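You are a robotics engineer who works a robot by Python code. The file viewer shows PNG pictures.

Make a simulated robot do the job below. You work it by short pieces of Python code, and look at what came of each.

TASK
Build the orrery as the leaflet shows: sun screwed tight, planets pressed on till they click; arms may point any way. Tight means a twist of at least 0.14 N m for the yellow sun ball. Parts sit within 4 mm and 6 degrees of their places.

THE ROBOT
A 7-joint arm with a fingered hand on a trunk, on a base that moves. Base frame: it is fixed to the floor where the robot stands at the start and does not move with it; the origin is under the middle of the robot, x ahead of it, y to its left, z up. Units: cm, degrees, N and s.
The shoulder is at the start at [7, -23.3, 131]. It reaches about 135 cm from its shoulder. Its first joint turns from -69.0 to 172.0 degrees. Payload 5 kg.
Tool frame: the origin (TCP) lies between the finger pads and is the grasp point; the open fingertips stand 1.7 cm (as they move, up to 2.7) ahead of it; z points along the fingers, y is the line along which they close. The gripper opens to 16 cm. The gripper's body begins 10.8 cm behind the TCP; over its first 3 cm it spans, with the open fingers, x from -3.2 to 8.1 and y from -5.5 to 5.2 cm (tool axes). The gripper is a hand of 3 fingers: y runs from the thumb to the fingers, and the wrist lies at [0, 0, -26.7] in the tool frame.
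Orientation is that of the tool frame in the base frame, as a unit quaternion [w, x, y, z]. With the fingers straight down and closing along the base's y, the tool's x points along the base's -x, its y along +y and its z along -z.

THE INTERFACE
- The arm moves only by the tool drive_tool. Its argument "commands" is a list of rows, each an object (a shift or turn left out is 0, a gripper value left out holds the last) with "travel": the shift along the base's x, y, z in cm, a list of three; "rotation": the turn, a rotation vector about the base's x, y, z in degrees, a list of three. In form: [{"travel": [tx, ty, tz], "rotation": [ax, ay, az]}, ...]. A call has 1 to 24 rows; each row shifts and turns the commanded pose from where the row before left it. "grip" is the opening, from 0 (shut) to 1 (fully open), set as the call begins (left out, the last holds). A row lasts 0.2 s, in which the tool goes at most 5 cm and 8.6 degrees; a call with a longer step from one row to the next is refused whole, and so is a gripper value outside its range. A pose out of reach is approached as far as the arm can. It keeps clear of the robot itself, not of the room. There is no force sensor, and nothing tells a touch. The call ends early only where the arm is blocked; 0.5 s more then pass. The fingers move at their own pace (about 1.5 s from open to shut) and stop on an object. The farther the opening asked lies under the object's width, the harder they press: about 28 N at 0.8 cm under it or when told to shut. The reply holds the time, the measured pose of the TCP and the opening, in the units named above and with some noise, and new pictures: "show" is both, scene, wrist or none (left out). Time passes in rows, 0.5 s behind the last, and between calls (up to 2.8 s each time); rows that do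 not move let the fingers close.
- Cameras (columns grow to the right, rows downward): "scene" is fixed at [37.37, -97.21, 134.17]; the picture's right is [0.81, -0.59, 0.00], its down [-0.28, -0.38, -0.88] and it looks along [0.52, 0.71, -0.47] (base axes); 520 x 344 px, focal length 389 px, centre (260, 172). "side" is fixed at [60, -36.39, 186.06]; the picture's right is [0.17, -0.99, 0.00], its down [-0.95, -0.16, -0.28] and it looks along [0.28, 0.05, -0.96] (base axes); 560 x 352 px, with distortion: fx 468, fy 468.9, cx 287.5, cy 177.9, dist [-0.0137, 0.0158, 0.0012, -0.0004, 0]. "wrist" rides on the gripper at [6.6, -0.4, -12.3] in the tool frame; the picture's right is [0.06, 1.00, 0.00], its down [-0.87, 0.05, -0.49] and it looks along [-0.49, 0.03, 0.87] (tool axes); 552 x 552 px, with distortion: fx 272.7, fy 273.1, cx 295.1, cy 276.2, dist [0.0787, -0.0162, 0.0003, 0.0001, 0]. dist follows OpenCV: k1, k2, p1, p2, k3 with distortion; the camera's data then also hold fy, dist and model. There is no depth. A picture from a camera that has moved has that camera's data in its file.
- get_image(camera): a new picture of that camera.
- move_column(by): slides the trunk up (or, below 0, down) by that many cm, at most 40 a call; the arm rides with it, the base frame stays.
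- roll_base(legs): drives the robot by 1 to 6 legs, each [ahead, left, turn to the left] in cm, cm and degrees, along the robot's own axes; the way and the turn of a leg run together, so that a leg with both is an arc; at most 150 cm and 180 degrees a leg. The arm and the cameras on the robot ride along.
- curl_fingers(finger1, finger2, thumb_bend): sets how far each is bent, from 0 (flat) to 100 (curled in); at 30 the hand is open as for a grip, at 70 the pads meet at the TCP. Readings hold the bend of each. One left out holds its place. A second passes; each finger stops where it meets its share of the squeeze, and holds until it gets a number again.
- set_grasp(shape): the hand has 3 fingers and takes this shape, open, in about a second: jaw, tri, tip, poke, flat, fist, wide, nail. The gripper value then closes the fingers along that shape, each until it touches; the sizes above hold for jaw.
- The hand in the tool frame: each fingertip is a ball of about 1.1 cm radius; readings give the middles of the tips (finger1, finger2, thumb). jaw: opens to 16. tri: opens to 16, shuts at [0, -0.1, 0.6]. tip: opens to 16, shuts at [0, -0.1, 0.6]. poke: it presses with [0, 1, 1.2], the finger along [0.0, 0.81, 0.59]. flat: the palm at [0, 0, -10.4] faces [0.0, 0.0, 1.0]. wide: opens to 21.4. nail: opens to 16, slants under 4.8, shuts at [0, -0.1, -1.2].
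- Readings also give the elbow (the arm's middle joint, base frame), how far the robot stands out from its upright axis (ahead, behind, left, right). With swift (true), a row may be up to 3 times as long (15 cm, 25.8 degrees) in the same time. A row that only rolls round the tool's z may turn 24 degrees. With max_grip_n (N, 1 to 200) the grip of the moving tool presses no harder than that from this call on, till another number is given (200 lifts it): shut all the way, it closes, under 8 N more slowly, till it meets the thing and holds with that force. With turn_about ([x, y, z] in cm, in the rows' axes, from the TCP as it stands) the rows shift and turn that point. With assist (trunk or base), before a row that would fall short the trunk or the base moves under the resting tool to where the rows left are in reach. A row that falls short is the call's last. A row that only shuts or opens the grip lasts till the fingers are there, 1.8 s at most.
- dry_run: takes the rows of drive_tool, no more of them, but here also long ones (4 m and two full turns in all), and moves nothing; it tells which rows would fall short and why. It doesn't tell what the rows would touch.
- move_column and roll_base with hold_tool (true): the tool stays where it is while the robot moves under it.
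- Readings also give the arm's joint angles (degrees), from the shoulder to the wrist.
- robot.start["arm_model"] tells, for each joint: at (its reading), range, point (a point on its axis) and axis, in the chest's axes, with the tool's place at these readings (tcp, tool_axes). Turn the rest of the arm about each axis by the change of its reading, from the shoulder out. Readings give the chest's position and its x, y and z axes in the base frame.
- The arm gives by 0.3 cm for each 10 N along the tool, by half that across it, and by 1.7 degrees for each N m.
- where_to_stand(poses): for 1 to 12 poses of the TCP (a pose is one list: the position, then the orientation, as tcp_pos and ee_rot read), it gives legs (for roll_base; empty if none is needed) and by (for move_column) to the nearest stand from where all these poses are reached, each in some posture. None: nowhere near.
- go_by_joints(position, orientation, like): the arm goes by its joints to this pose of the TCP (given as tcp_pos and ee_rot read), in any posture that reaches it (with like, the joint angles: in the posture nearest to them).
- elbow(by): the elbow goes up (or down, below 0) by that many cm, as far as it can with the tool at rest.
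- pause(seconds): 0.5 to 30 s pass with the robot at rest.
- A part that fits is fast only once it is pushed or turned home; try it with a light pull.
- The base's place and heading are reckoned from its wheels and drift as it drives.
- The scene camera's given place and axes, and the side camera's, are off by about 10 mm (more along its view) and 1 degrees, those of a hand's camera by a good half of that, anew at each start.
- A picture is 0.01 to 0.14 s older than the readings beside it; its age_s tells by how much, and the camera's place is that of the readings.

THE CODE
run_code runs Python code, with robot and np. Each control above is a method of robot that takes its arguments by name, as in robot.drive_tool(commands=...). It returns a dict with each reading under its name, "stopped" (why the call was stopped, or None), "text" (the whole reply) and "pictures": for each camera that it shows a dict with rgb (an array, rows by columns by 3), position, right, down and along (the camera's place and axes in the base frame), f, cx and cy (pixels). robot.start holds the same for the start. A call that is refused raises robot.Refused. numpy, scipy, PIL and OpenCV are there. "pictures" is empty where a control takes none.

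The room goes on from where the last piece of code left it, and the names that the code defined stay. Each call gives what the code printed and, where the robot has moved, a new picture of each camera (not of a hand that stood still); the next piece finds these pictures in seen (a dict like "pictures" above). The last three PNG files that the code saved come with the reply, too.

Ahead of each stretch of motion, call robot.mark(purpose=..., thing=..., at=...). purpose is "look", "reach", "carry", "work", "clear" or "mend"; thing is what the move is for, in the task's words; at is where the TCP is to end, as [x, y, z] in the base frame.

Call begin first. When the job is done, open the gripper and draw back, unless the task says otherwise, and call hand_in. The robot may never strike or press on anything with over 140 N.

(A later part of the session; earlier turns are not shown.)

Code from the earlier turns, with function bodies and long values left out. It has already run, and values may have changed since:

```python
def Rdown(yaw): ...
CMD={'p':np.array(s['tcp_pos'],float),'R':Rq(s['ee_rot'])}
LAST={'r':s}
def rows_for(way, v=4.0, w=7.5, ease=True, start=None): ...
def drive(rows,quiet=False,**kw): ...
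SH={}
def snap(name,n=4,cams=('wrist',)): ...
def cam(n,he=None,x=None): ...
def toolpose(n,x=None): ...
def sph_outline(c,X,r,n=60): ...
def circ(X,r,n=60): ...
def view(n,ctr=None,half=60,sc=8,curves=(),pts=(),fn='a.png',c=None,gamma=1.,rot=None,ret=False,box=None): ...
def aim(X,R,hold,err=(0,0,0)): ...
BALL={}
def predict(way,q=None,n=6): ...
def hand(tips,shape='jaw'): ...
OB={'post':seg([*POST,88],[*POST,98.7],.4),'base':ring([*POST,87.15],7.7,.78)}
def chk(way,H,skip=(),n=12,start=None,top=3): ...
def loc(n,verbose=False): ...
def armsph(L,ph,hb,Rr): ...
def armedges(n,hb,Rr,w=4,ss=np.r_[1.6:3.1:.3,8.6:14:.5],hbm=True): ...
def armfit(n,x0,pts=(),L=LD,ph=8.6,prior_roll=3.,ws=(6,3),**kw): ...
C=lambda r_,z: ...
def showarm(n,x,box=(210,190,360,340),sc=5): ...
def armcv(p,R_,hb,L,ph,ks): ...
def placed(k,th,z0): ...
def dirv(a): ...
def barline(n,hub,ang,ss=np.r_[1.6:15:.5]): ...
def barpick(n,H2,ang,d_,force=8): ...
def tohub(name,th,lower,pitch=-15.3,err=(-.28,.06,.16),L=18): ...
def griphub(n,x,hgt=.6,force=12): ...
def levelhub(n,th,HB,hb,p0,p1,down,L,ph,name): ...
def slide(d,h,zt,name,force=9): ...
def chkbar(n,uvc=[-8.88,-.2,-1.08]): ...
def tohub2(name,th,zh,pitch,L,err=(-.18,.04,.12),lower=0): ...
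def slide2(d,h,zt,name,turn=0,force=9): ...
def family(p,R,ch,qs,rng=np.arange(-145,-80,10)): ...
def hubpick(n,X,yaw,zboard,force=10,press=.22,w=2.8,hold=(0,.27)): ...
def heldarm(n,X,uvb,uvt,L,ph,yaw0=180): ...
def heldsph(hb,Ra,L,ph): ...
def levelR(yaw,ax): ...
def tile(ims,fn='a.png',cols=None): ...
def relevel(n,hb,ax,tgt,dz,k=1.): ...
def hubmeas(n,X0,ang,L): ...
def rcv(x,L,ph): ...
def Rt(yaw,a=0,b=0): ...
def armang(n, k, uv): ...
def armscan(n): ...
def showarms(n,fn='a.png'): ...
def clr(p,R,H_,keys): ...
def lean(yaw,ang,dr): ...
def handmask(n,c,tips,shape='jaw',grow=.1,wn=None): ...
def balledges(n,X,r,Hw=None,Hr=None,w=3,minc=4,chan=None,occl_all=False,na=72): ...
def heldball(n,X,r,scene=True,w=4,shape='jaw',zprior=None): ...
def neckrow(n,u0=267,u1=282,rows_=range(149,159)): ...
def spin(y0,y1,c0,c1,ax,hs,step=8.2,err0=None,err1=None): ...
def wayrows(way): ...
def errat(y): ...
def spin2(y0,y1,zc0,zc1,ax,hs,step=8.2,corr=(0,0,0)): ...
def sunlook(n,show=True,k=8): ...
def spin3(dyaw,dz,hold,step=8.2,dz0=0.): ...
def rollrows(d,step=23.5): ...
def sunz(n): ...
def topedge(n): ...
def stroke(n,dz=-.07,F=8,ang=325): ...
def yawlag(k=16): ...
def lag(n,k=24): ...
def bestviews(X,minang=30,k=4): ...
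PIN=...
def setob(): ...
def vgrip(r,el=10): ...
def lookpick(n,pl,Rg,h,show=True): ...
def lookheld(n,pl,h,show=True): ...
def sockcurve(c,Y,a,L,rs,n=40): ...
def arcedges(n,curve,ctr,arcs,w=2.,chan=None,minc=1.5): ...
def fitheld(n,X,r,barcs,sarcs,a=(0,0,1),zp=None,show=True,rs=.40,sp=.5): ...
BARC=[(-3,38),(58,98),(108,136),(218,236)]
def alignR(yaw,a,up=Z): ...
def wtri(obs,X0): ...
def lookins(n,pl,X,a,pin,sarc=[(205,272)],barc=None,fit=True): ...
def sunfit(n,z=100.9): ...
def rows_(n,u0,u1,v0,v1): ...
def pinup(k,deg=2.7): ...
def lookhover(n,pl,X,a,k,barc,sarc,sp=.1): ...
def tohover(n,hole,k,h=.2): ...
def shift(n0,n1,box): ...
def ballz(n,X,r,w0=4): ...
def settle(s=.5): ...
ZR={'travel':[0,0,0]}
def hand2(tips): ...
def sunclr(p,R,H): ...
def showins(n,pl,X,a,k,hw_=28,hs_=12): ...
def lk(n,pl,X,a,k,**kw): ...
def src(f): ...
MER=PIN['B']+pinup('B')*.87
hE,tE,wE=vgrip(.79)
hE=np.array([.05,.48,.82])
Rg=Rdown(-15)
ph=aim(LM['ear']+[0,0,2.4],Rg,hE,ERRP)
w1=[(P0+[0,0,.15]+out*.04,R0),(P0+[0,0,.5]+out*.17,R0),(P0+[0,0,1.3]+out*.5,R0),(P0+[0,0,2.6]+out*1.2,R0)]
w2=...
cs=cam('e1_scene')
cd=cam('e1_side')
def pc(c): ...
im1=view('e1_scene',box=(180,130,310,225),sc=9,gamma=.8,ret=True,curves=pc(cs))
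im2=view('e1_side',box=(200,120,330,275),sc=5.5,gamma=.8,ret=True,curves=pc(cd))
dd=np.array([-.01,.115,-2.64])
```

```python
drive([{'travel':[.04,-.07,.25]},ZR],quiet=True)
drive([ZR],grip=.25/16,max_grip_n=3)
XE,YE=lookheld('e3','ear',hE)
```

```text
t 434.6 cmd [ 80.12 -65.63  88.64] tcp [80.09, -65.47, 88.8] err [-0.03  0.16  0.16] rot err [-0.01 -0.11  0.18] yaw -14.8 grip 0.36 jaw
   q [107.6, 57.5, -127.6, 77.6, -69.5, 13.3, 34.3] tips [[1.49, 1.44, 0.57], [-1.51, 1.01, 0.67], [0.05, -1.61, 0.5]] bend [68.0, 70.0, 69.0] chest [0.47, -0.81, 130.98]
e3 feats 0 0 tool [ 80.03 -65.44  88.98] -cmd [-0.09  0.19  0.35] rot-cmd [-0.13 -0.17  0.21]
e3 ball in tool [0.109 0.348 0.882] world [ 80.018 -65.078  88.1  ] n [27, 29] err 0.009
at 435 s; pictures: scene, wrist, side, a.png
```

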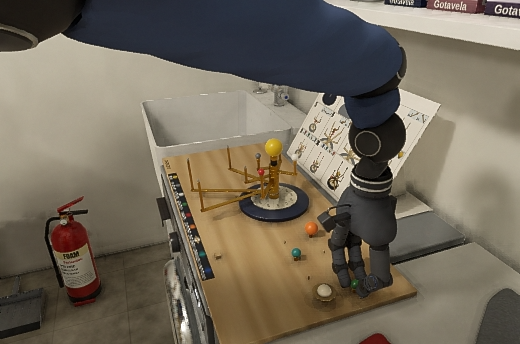

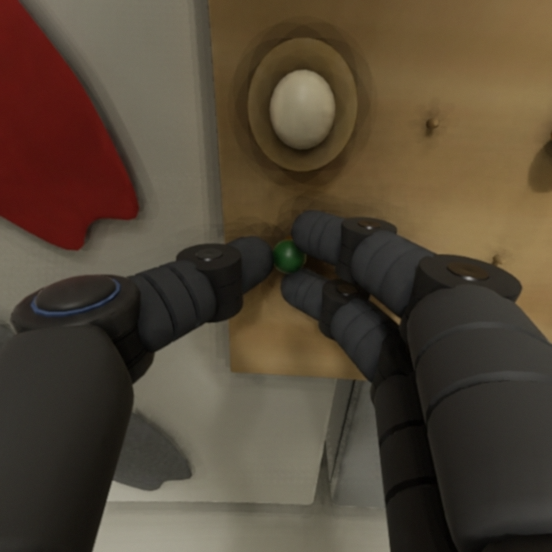

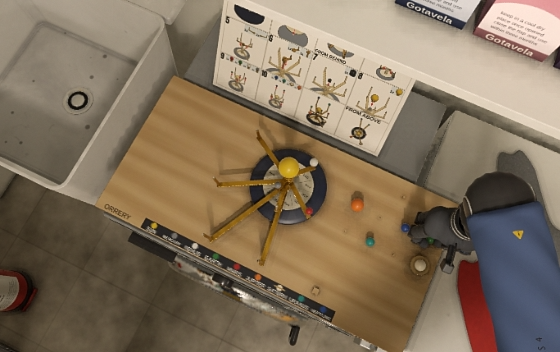

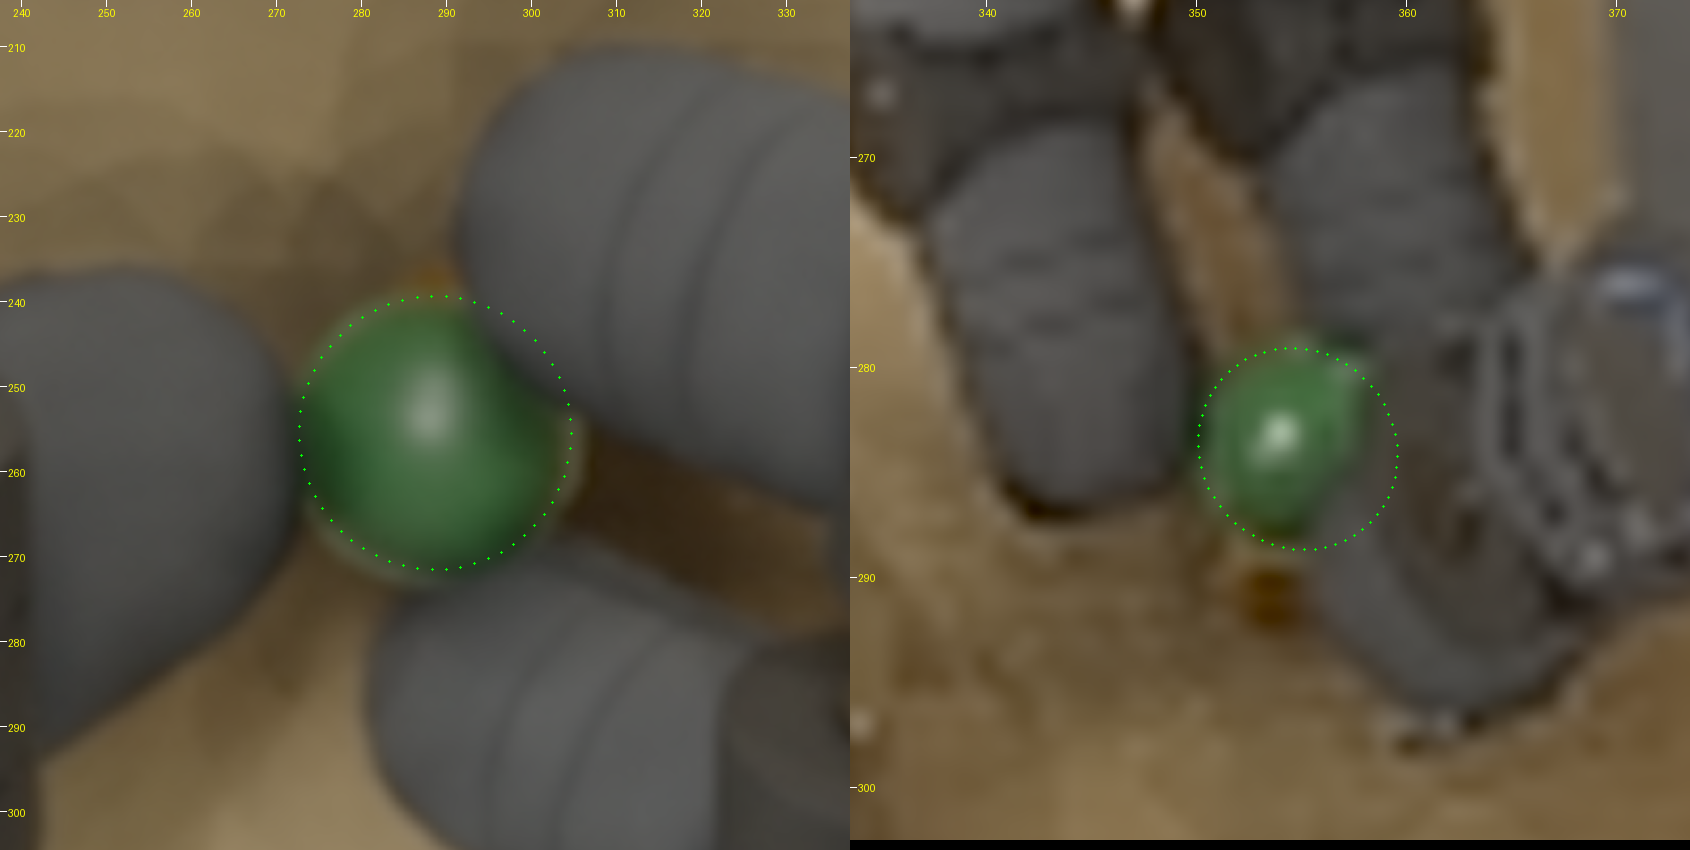

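```python
BALL.pop('ear',None); OB.pop('ear',None)
robot.mark(purpose='carry',thing='Earth',at=[float(x) for x in PIN['H']+[0,0,2.0]])
drive([{'travel':[0,0,z]} for z in(.4,.8,1.2,1.0)]+[ZR])
snap('e4',14,('wrist',)); snap('e4',24,('scene',)); loc('e4')
XE,aE=fitheld('e4',[.1,.35,.88],.79,BARC,[(200,290)],a=(0,0,1),sp=.5)
```

```text
t 435.8 cmd [ 80.12 -65.63  92.04] tcp [79.92, -65.37, 92.36] err [-0.2   0.26  0.32] rot err [-0.14 -0.21  0.3 ] yaw -14.7 grip 0.31 jaw
   q [110.1, 58.1, -126.7, 78.5, -72.6, 13.5, 34.0] tips [[1.49, 1.32, 0.68], [-1.52, 1.05, 0.58], [0.0, -1.42, 0.51]] bend [68.0, 70.0, 69.0] chest [0.45, -0.81, 130.98]
e4 feats 0 1 tool [ 80.06 -65.31  92.31] -cmd [-0.07  0.32  0.27] rot-cmd [-0.03 -0.25  0.19]
e4 ball [0.046 0.398 0.88 ] r 0.803 axis [-0.035  0.083  0.996] hole [-0.012  0.533  2.503] n 41 23 err 0.01 0.009
at 436 s; pictures: scene, wrist, side, a.png
```

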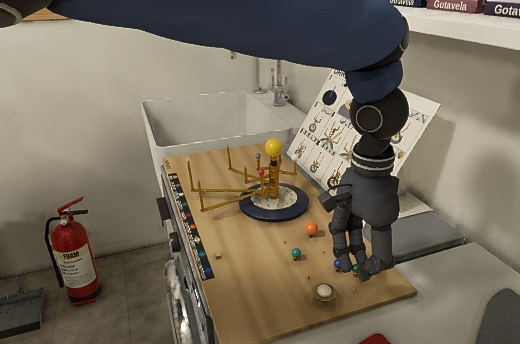

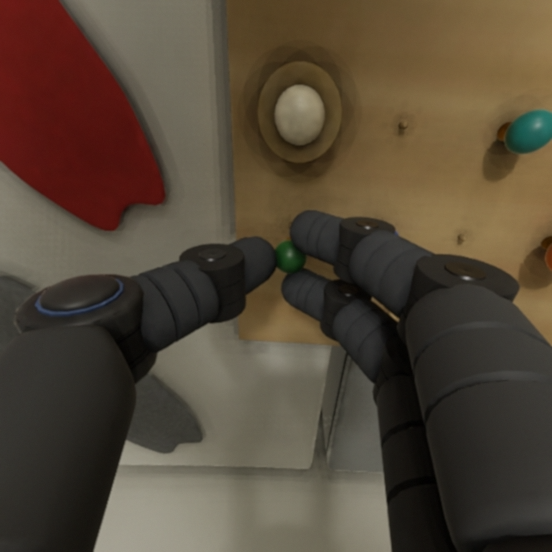

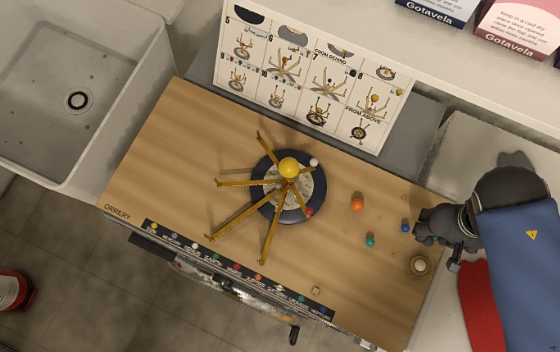

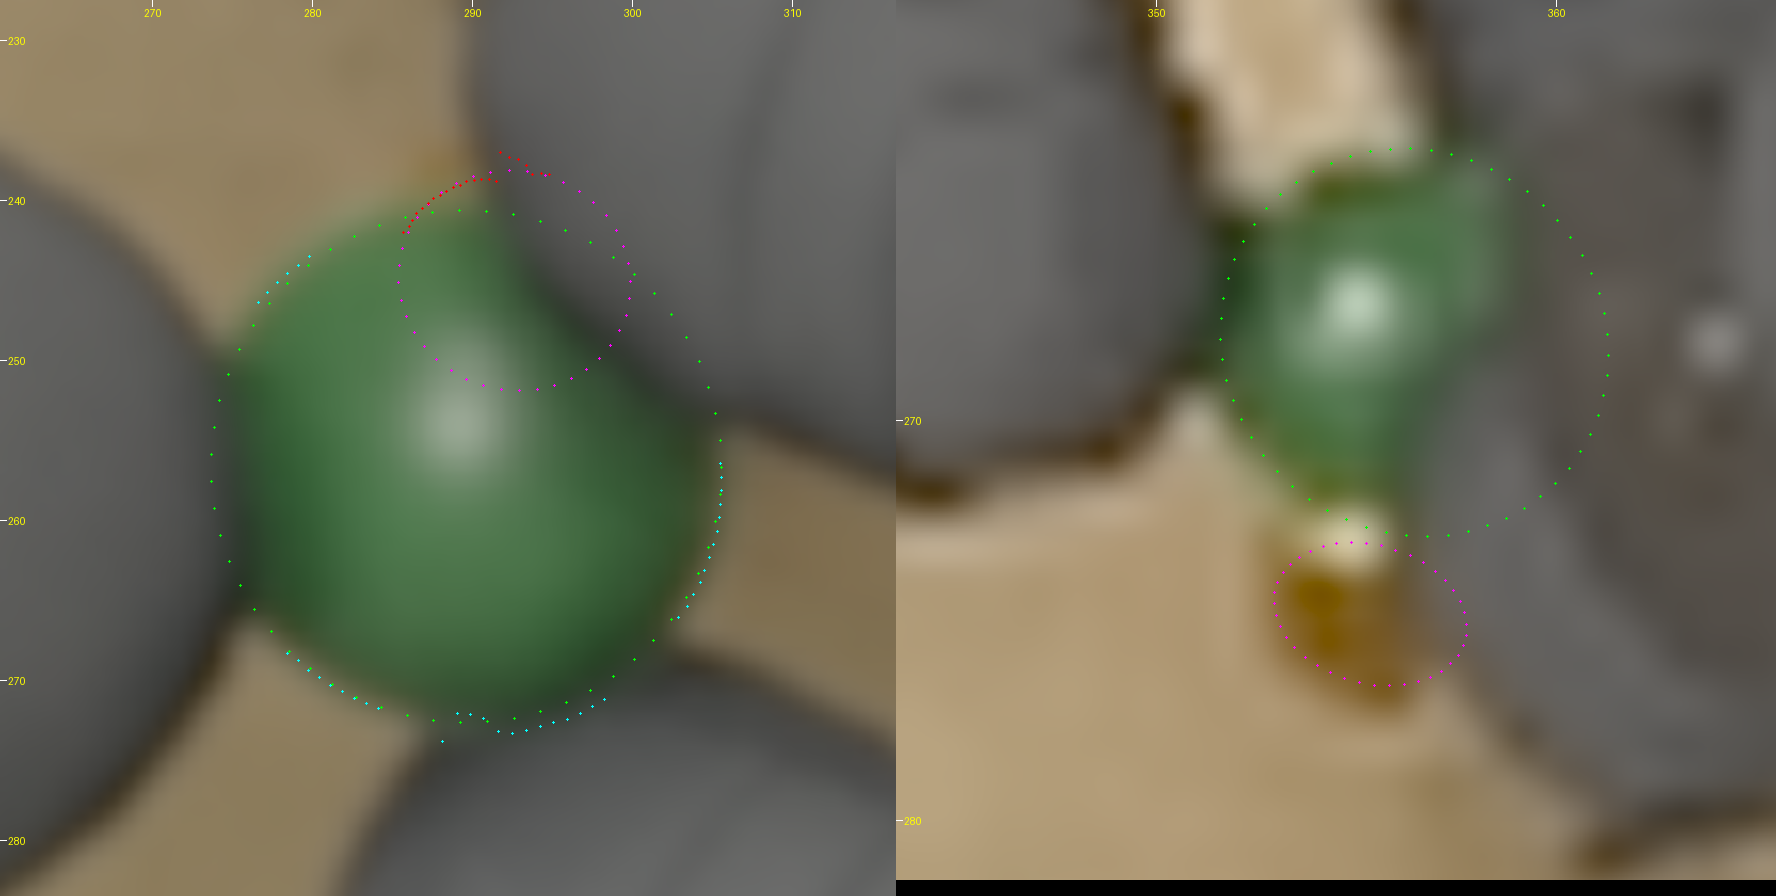

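```python
def enh(n,box,chan,sc=24,curves=(),lo=None,hi=None):
    f=SH[n]['f32']; g=f@np.array(chan,float); x0,y0,x1,y1=box; sub=g[y0:y1,x0:x1]
    lo=np.percentile(sub,2) if lo is None else lo; hi=np.percentile(sub,99.5) if hi is None else hi
    SH['tmp']=dict(SH[n]); SH['tmp']['f32']=np.repeat((np.clip((g-lo)/(hi-lo),0,1)*255)[:,:,None],3,2).astype(np.float32)
    return view('tmp',box=box,sc=sc,c=cam(n),curves=curves,ret=True)
p,R_=toolpose('e4'); Y=p+R_.apply(XE); c=cam('e4')
cvs=[sockcurve(c,Y,R_.apply(a_),1.63,.4) for a_ in ([0,0,1],[.03,.08,.996])]
tile([enh('e4',(276,228,306,258),[.6,0,-1],30,cvs,lo=5,hi=45),enh('e3',(276,228,306,258),[.6,0,-1],30,lo=5,hi=45)])
```

```text
at 436 s; pictures: a.png
```

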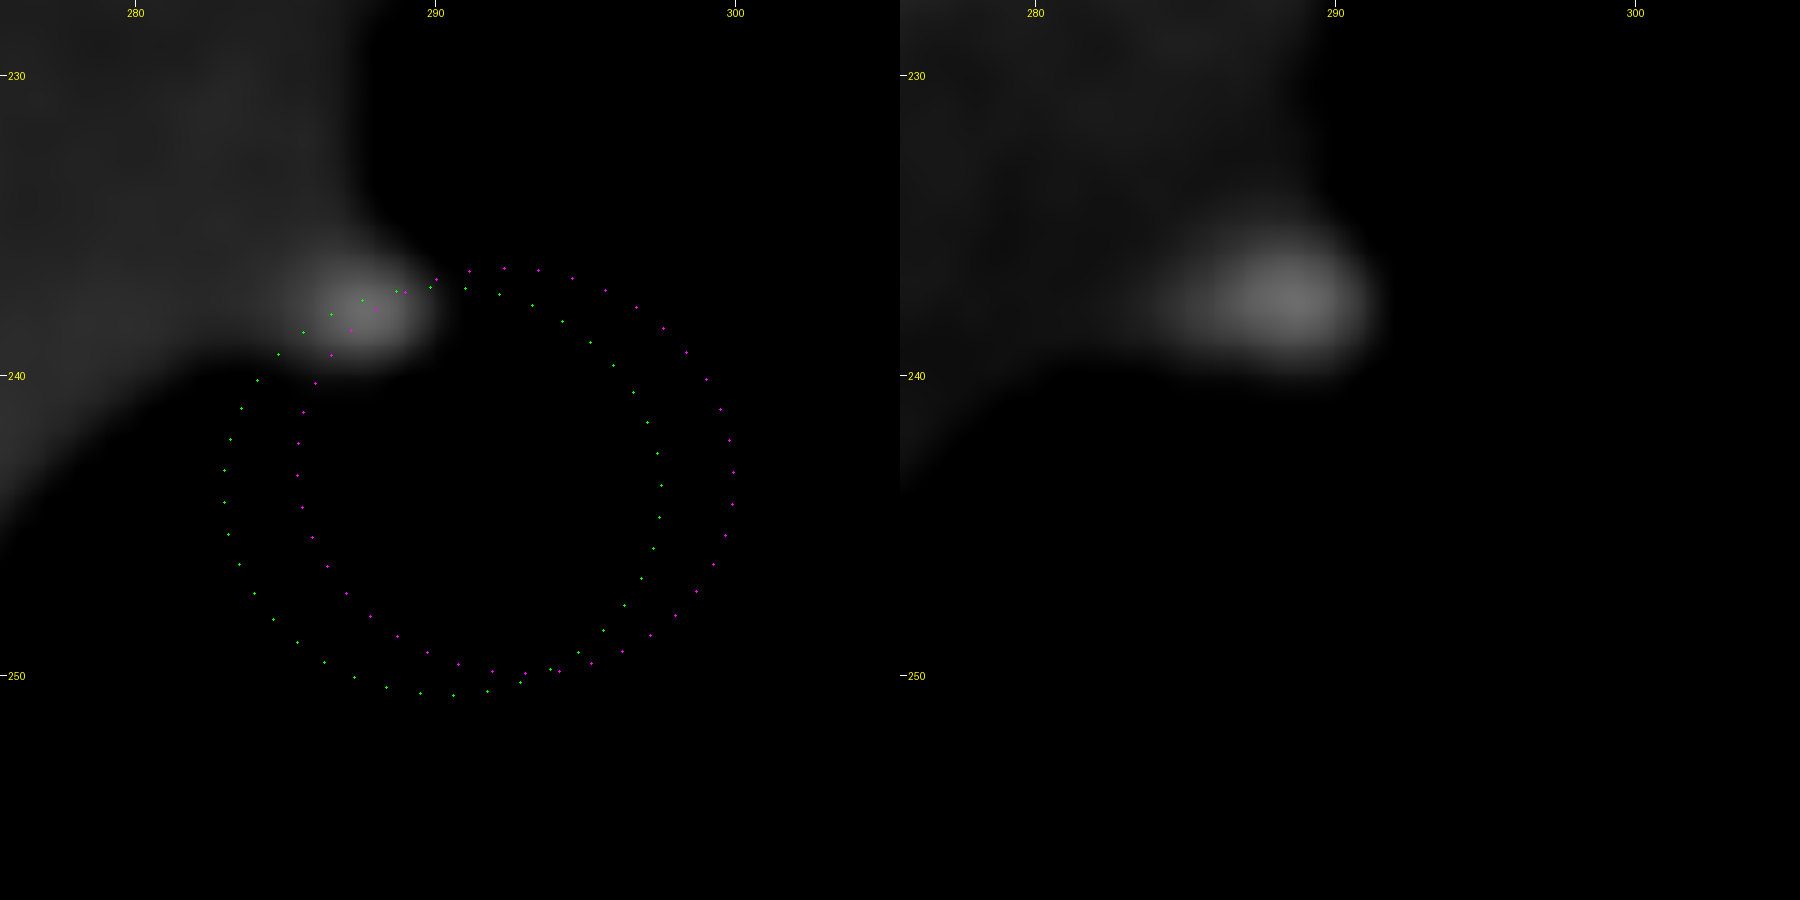

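```python
aE=np.array([.03,.015,1.]); aE/=np.linalg.norm(aE); XE=np.array([.046,.398,.88]); holeE=XE+aE*1.63
RH=alignR(18,aE,pinup('H')); ERRP=np.array([-.05,.22,.28])
ph=aim(PIN['H']+[0,0,1.7]+RH.apply([0,.6,0]),RH,holeE,ERRP)
way=[(CMD['p']+[0,1.5,4],Rdown(-13)),(np.array([79.6,-52,103.]),Rdown(0)),(np.array([79.3,-41,104.6]),Rdown(12)),(ph+[0,-1.2,1.2],RH),(ph,RH)]
HH=np.r_[hand(LAST['r']['fingertips']),[[*XE,.79],[*(XE+aE*1.3),.45]]]
chk([(p_+ERRP,R__) for p_,R__ in way],HH); predict(way)
```

```text
-> [ 80.1 -63.9  96.3] [('sat', 3.0), ('nep', 4.07), ('ura', 9.01)]
 -> [ 79.6 -51.8 103.3] [('nep', 6.06), ('sat', 6.66), ('mars', 9.5)]
 -> [ 79.2 -40.8 104.9] [('mars', 2.82), ('risE', 4.31), ('sun', 6.02)]
 -> [ 79.5 -33.2 103.6] [('mars', 1.99), ('risH', 2.72), ('mer', 2.95)]
 -> [ 79.5 -32.  102.4] [('risH', 1.54), ('mer', 2.28), ('risB', 3.39)]
[ 80.1 -64.1  96. ] -13 q [ 112.   58. -126.   79.  -75.   15.   33.] err 0.0 shelf 4.6
[ 79.6 -52.  103. ] 0 q [ 117.   54. -124.   90.  -79.   16.   33.] err 0.0 shelf 5.5
[ 79.3 -41.  104.6] 12 q [ 117.   49. -121.   96.  -78.   17.   32.] err 0.0 shelf 8.8
[ 79.6 -33.5 103.3] 18 q [ 116.   45. -119.  102.  -74.   11.   36.] err 0.0 shelf 12.3
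[ 79.6 -32.3 102.1] 18 q [ 115.   44. -119.  102.  -74.   11.   38.] err 0.0 shelf 15.6
at 436 s; pictures: none, as the robot has not moved
```

```python
drive(rows_for(way,v=4.2)+[ZR,ZR])
X5,a5=lookhover('e5','ear',XE,aE,'H',BARC,[(215,262)])
```

```text
t 438.7 cmd [ 79.56 -32.27 102.1 ] tcp [79.48, -31.92, 102.31] err [-0.08  0.35  0.21] rot err [ 0.2  -0.05  0.2 ] yaw 18.3 grip 0.29 jaw
   q [118.1, 43.4, -123.1, 103.2, -70.8, 12.0, 38.7] tips [[1.49, 1.32, 0.68], [-1.52, 1.05, 0.58], [0.0, -1.42, 0.51]] bend [69.0, 70.0, 69.0] chest [0.67, -0.52, 130.95]
e5 feats 58 2 tool [ 79.41 -31.99 102.42] -cmd [-0.15  0.28  0.32] rot-cmd [ 0.1  -0.15  0.21]
e5 ball [0.009 0.398 0.88 ] r 0.797 axis [-0.075 -0.119  0.99 ] hole [-0.114  0.204  2.494] n 41 11 err 0.013 0.002
model pin wrist [280.88 230.45] scene [244.6  164.59] hole scene [241.7  156.88] sun [ 86.804 -33.505 100.9  ]
at 439 s; pictures: scene, wrist, side, a.png
```

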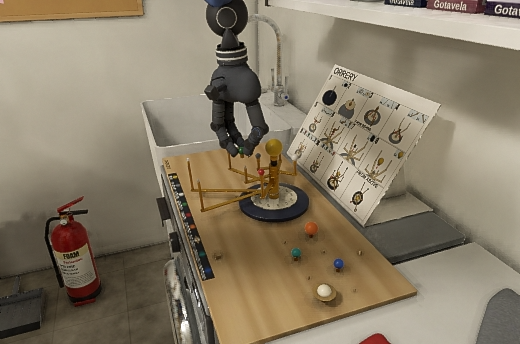

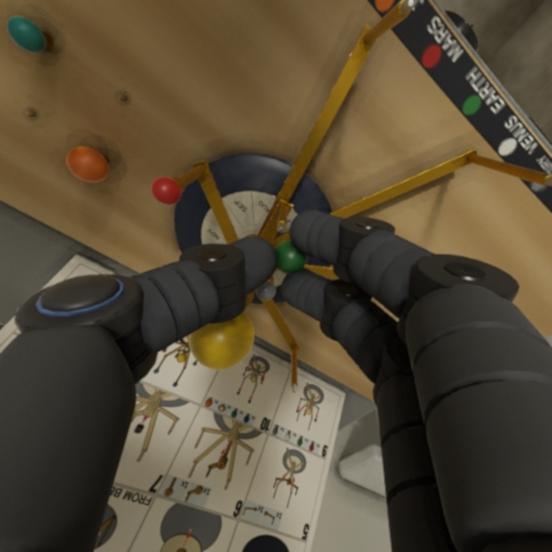

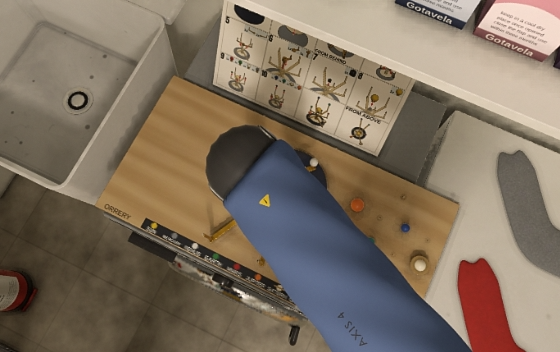

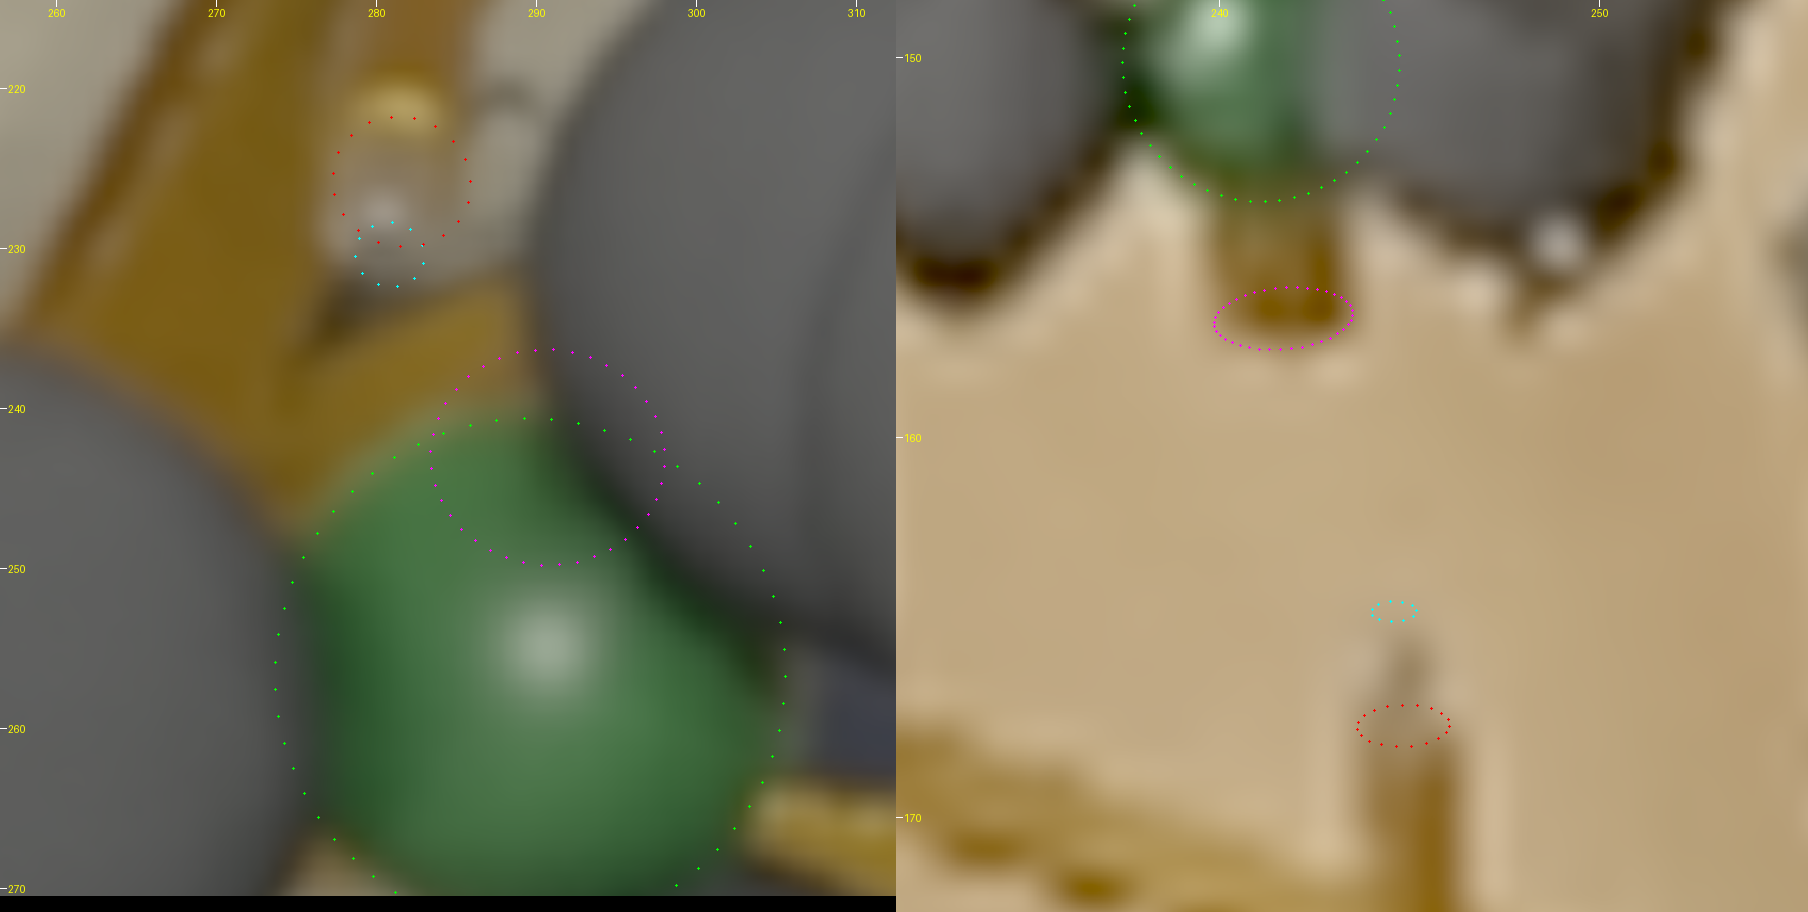

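```python
Xn,res=wtri([('e5',np.array([280.8,230.5]),1.0),('e5_scene',np.array([244.87,164.75]),.35)],PIN['H']); print(Xn,res)
PIN['H']=Xn
tohover('e5',holeE,'H',h=.22); drive([ZR],quiet=True)
d=lk('e6','ear',XE,aE,'H')
```

```text
[ 79.716 -32.284  98.116] [('e5', [-0.13, 0.15]), ('e5_scene', [-0.08, 0.04])]
hole [ 79.391 -31.651  99.894] move [ 0.314 -0.631 -1.559]
t 439.8 cmd [ 79.87 -32.9  100.54] tcp [79.84, -32.75, 100.61] err [-0.03  0.15  0.07] rot err [0.17 0.06 0.31] yaw 18.4 grip 0.29 jaw
   q [116.8, 43.7, -123.4, 102.3, -70.1, 11.1, 37.6] tips [[1.49, 1.32, 0.68], [-1.52, 1.05, 0.58], [0.0, -1.42, 0.51]] bend [69.0, 70.0, 69.0] chest [0.71, -0.52, 130.94]
e6 feats 50 2 tool [ 79.9  -32.75 100.79] -cmd [0.03 0.15 0.25] rot-cmd [ 0.1  -0.1   0.18]
model pin wrist [294.03 240.08] scene [244.8  164.79] hole scene [245.72 164.14] pin-hole [-0.171  0.119 -0.155]
at 440 s; pictures: scene, wrist, side, a.png
```

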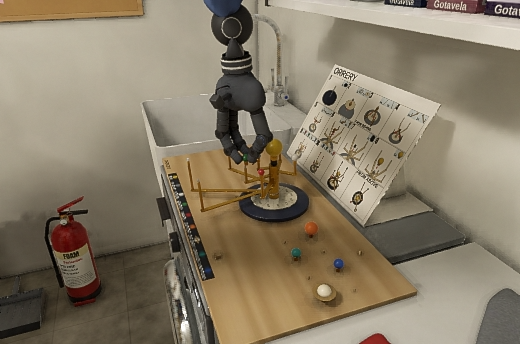

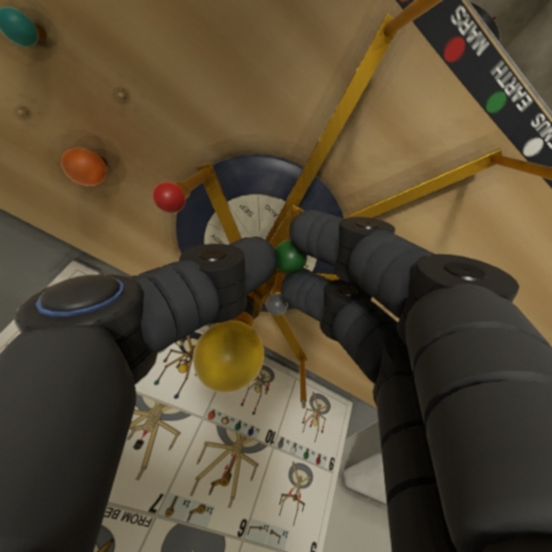

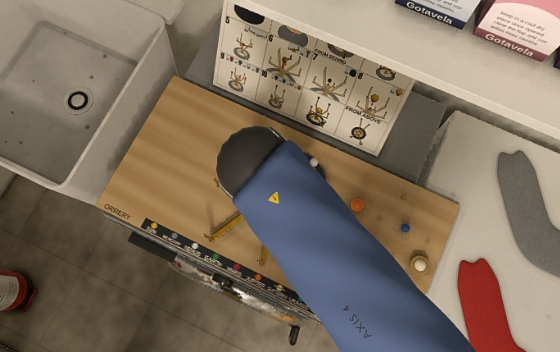

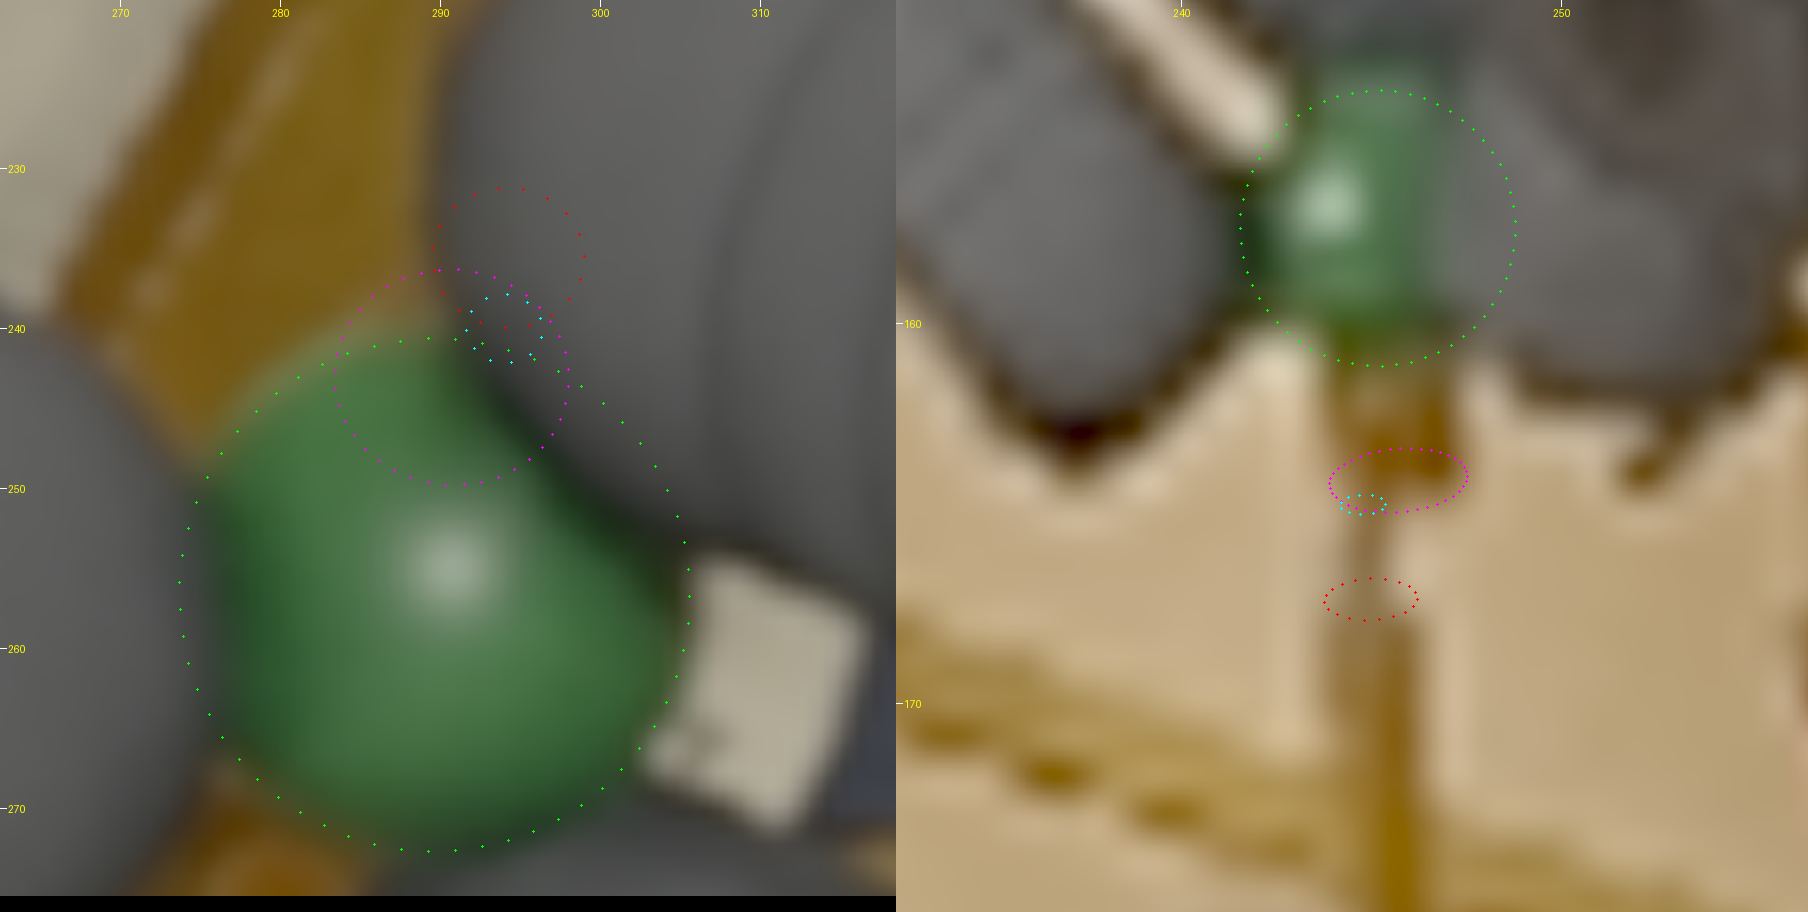

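```python
drive([{'travel':[-.14,.095,0]},ZR,ZR],quiet=True)
d=lk('e7','ear',XE,aE,'H')
```

```text
e7 feats 50 1 tool [ 79.77 -32.68 100.82] -cmd [0.04 0.13 0.28] rot-cmd [ 0.12 -0.15  0.16]
model pin wrist [291.97 241.47] scene [244.8  164.78] hole scene [245.04 164.08] pin-hole [-0.037  0.048 -0.179]
at 441 s; pictures: scene, wrist, side, a.png
```

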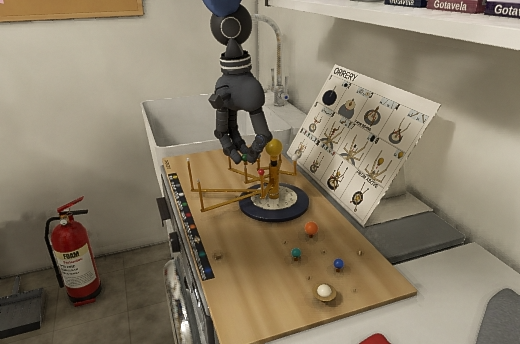

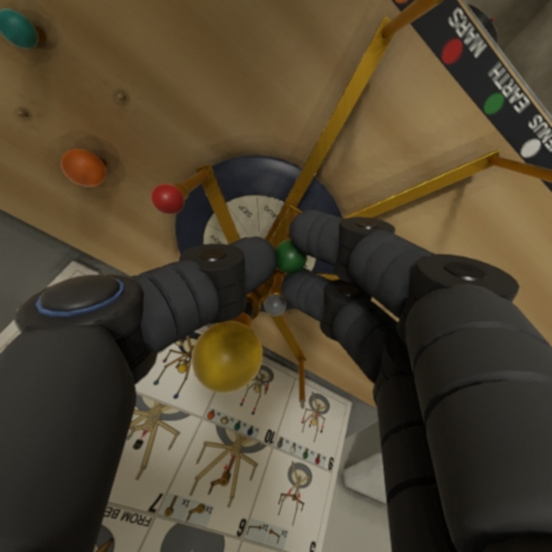

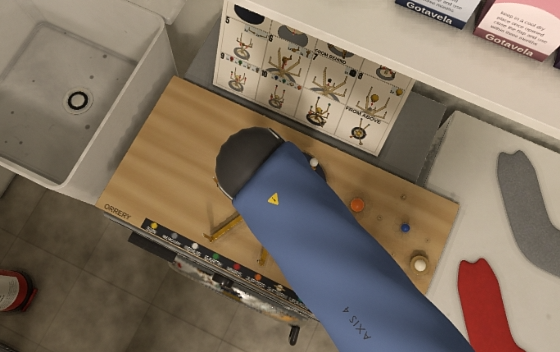

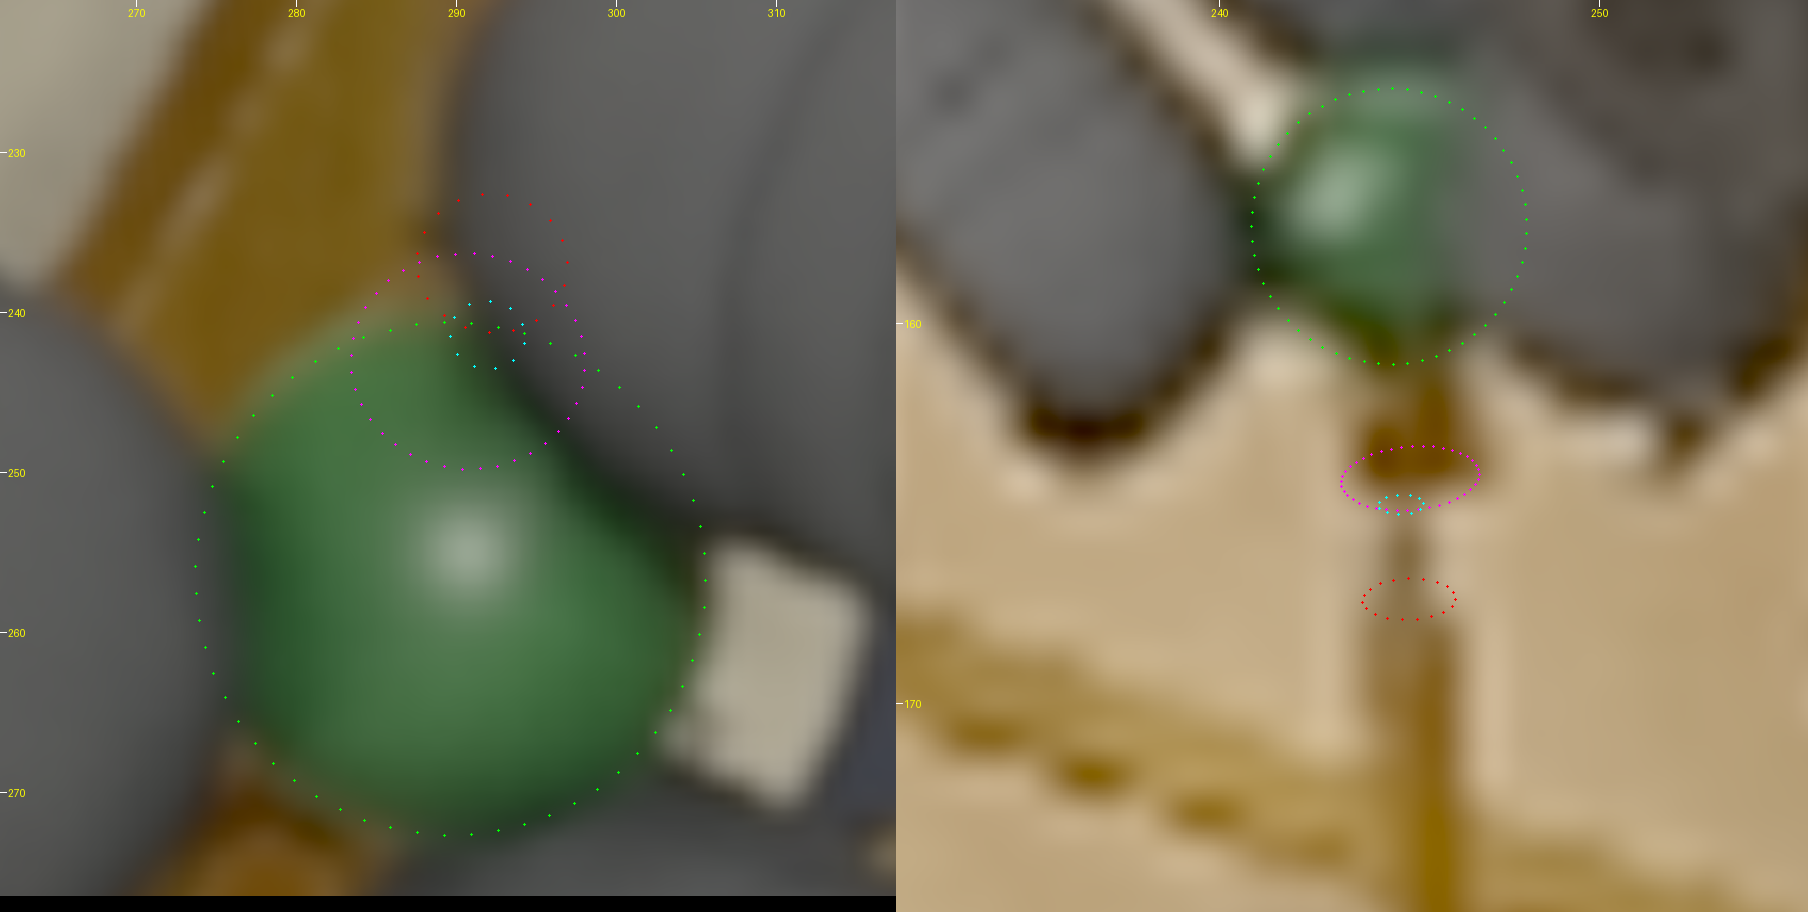

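```python
drive([{'travel':[-.03,.05,-.1]},{'travel':[.005,0,-.22]},{'travel':[.01,0,-.23]},ZR,ZR],quiet=True)
d=lk('e8','ear',XE,aE,'H')
print('arm',shift('e7_scene','e8_scene',(240,172,250,186)),'ball',shift('e7','e8',(280,248,300,270)))
```

```text
e8 feats 50 1 tool [ 79.75 -32.57 100.38] -cmd [0.04 0.18 0.39] rot-cmd [ 0.13 -0.15  0.2 ]
model pin wrist [289.68 244.72] scene [244.8  164.78] hole scene [244.78 165.74] pin-hole [-0.021 -0.054  0.263]
arm [0.29 0.38] ball [0.21 0.47]
at 442 s; pictures: scene, wrist, side, a.png
```

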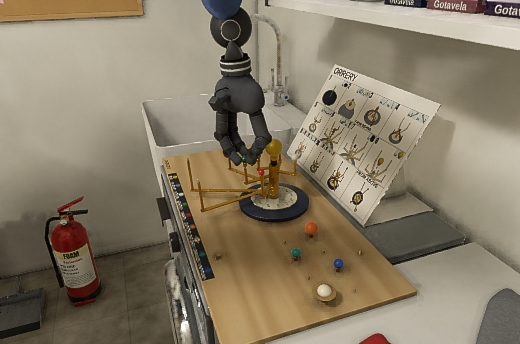

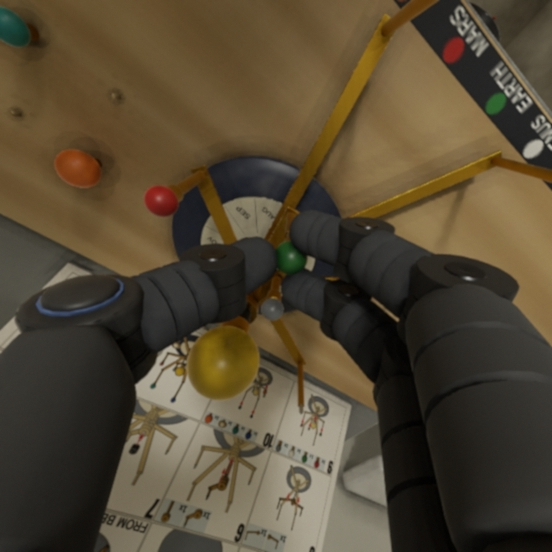

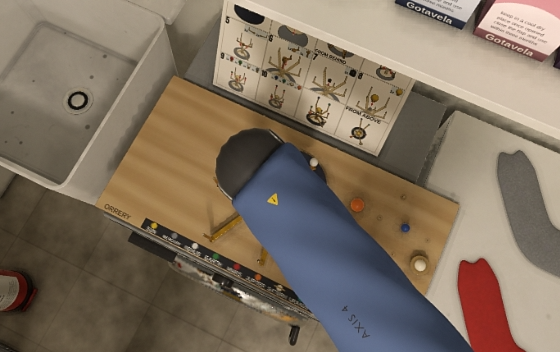

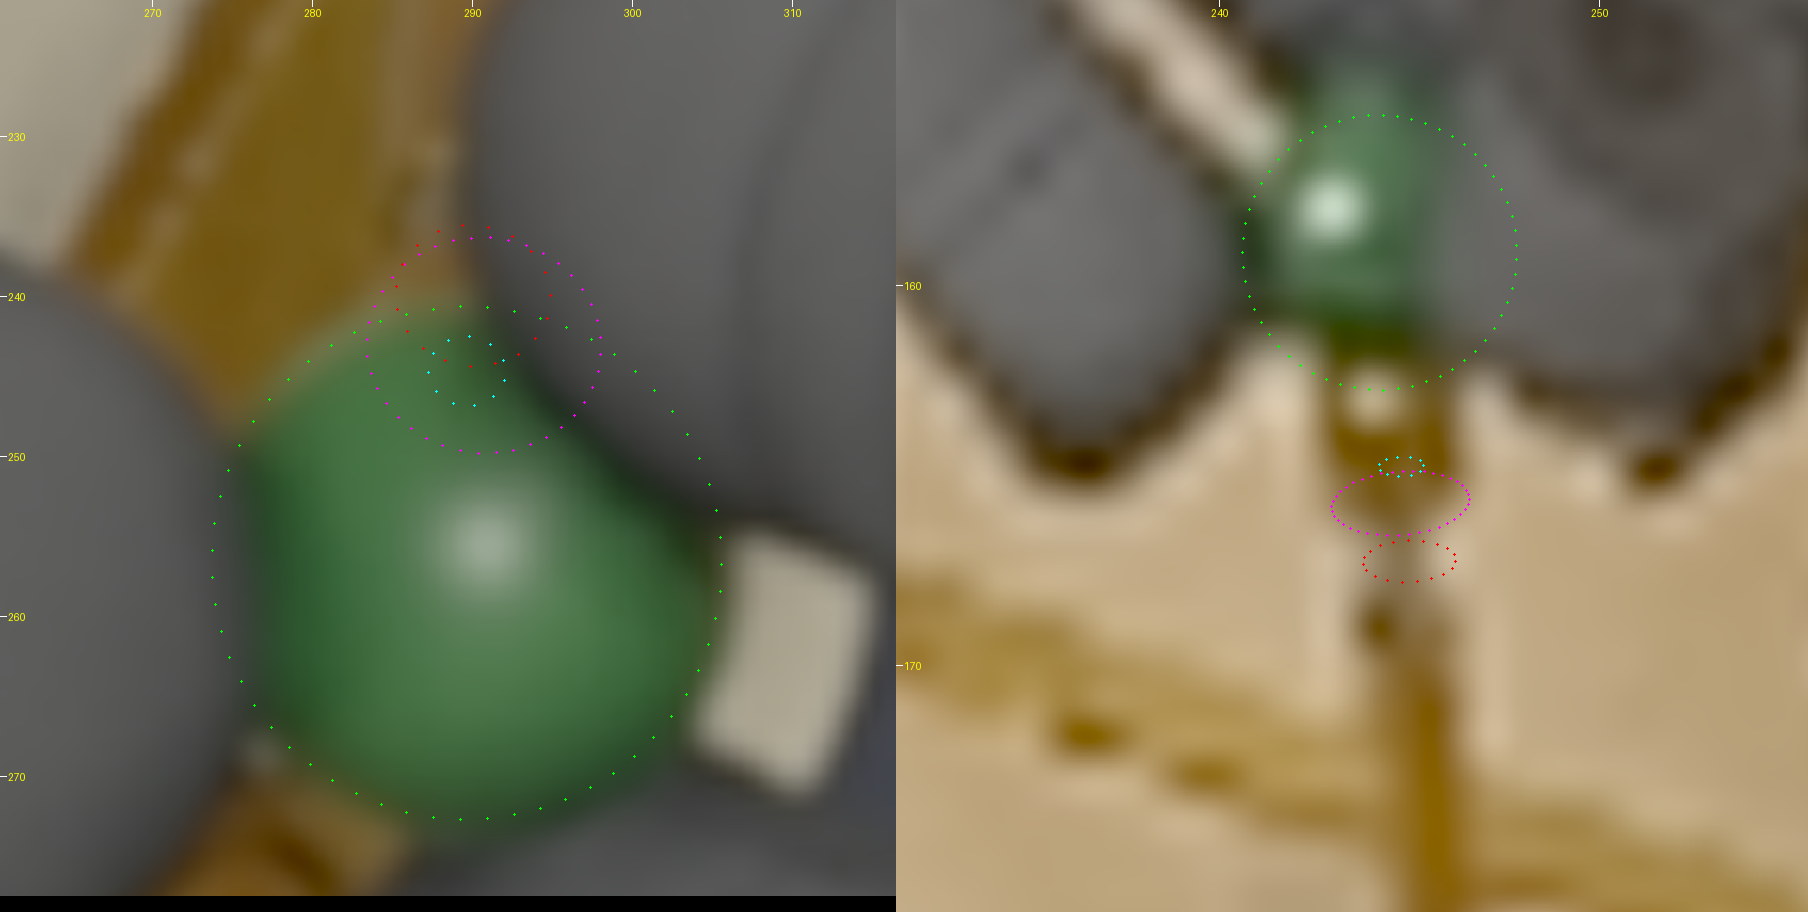

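```python
tile([view(n+'_scene',(247,172),half=16,sc=19,gamma=.7,ret=True) for n in('e6','e7','e8')])
print(shift('e7_scene','e8_scene',(241,178,249,186)),shift('e7_scene','e8_scene',(241,169,249,173)), shift('e7_scene','e8_scene',(240,200,310,225)), shift('e7_scene','e8_scene',(255,167,266,177)))
tile([view(n,(285,222),half=32,sc=9.8,gamma=.6,ret=True,curves=[circ(PIN['H']-pinup('H')*4.3,.3,16),circ(PIN['H']-pinup('H')*2,.27,16),circ(PIN['H']-pinup('H')*.7,.27,16)]) for n in('e5','e7','e8')],fn='b.png')
```

```text
[0.03 0.51] [-0.16  0.04] [0.01 0.  ] [0.03 0.  ]
at 442 s; pictures: a.png, b.png
```

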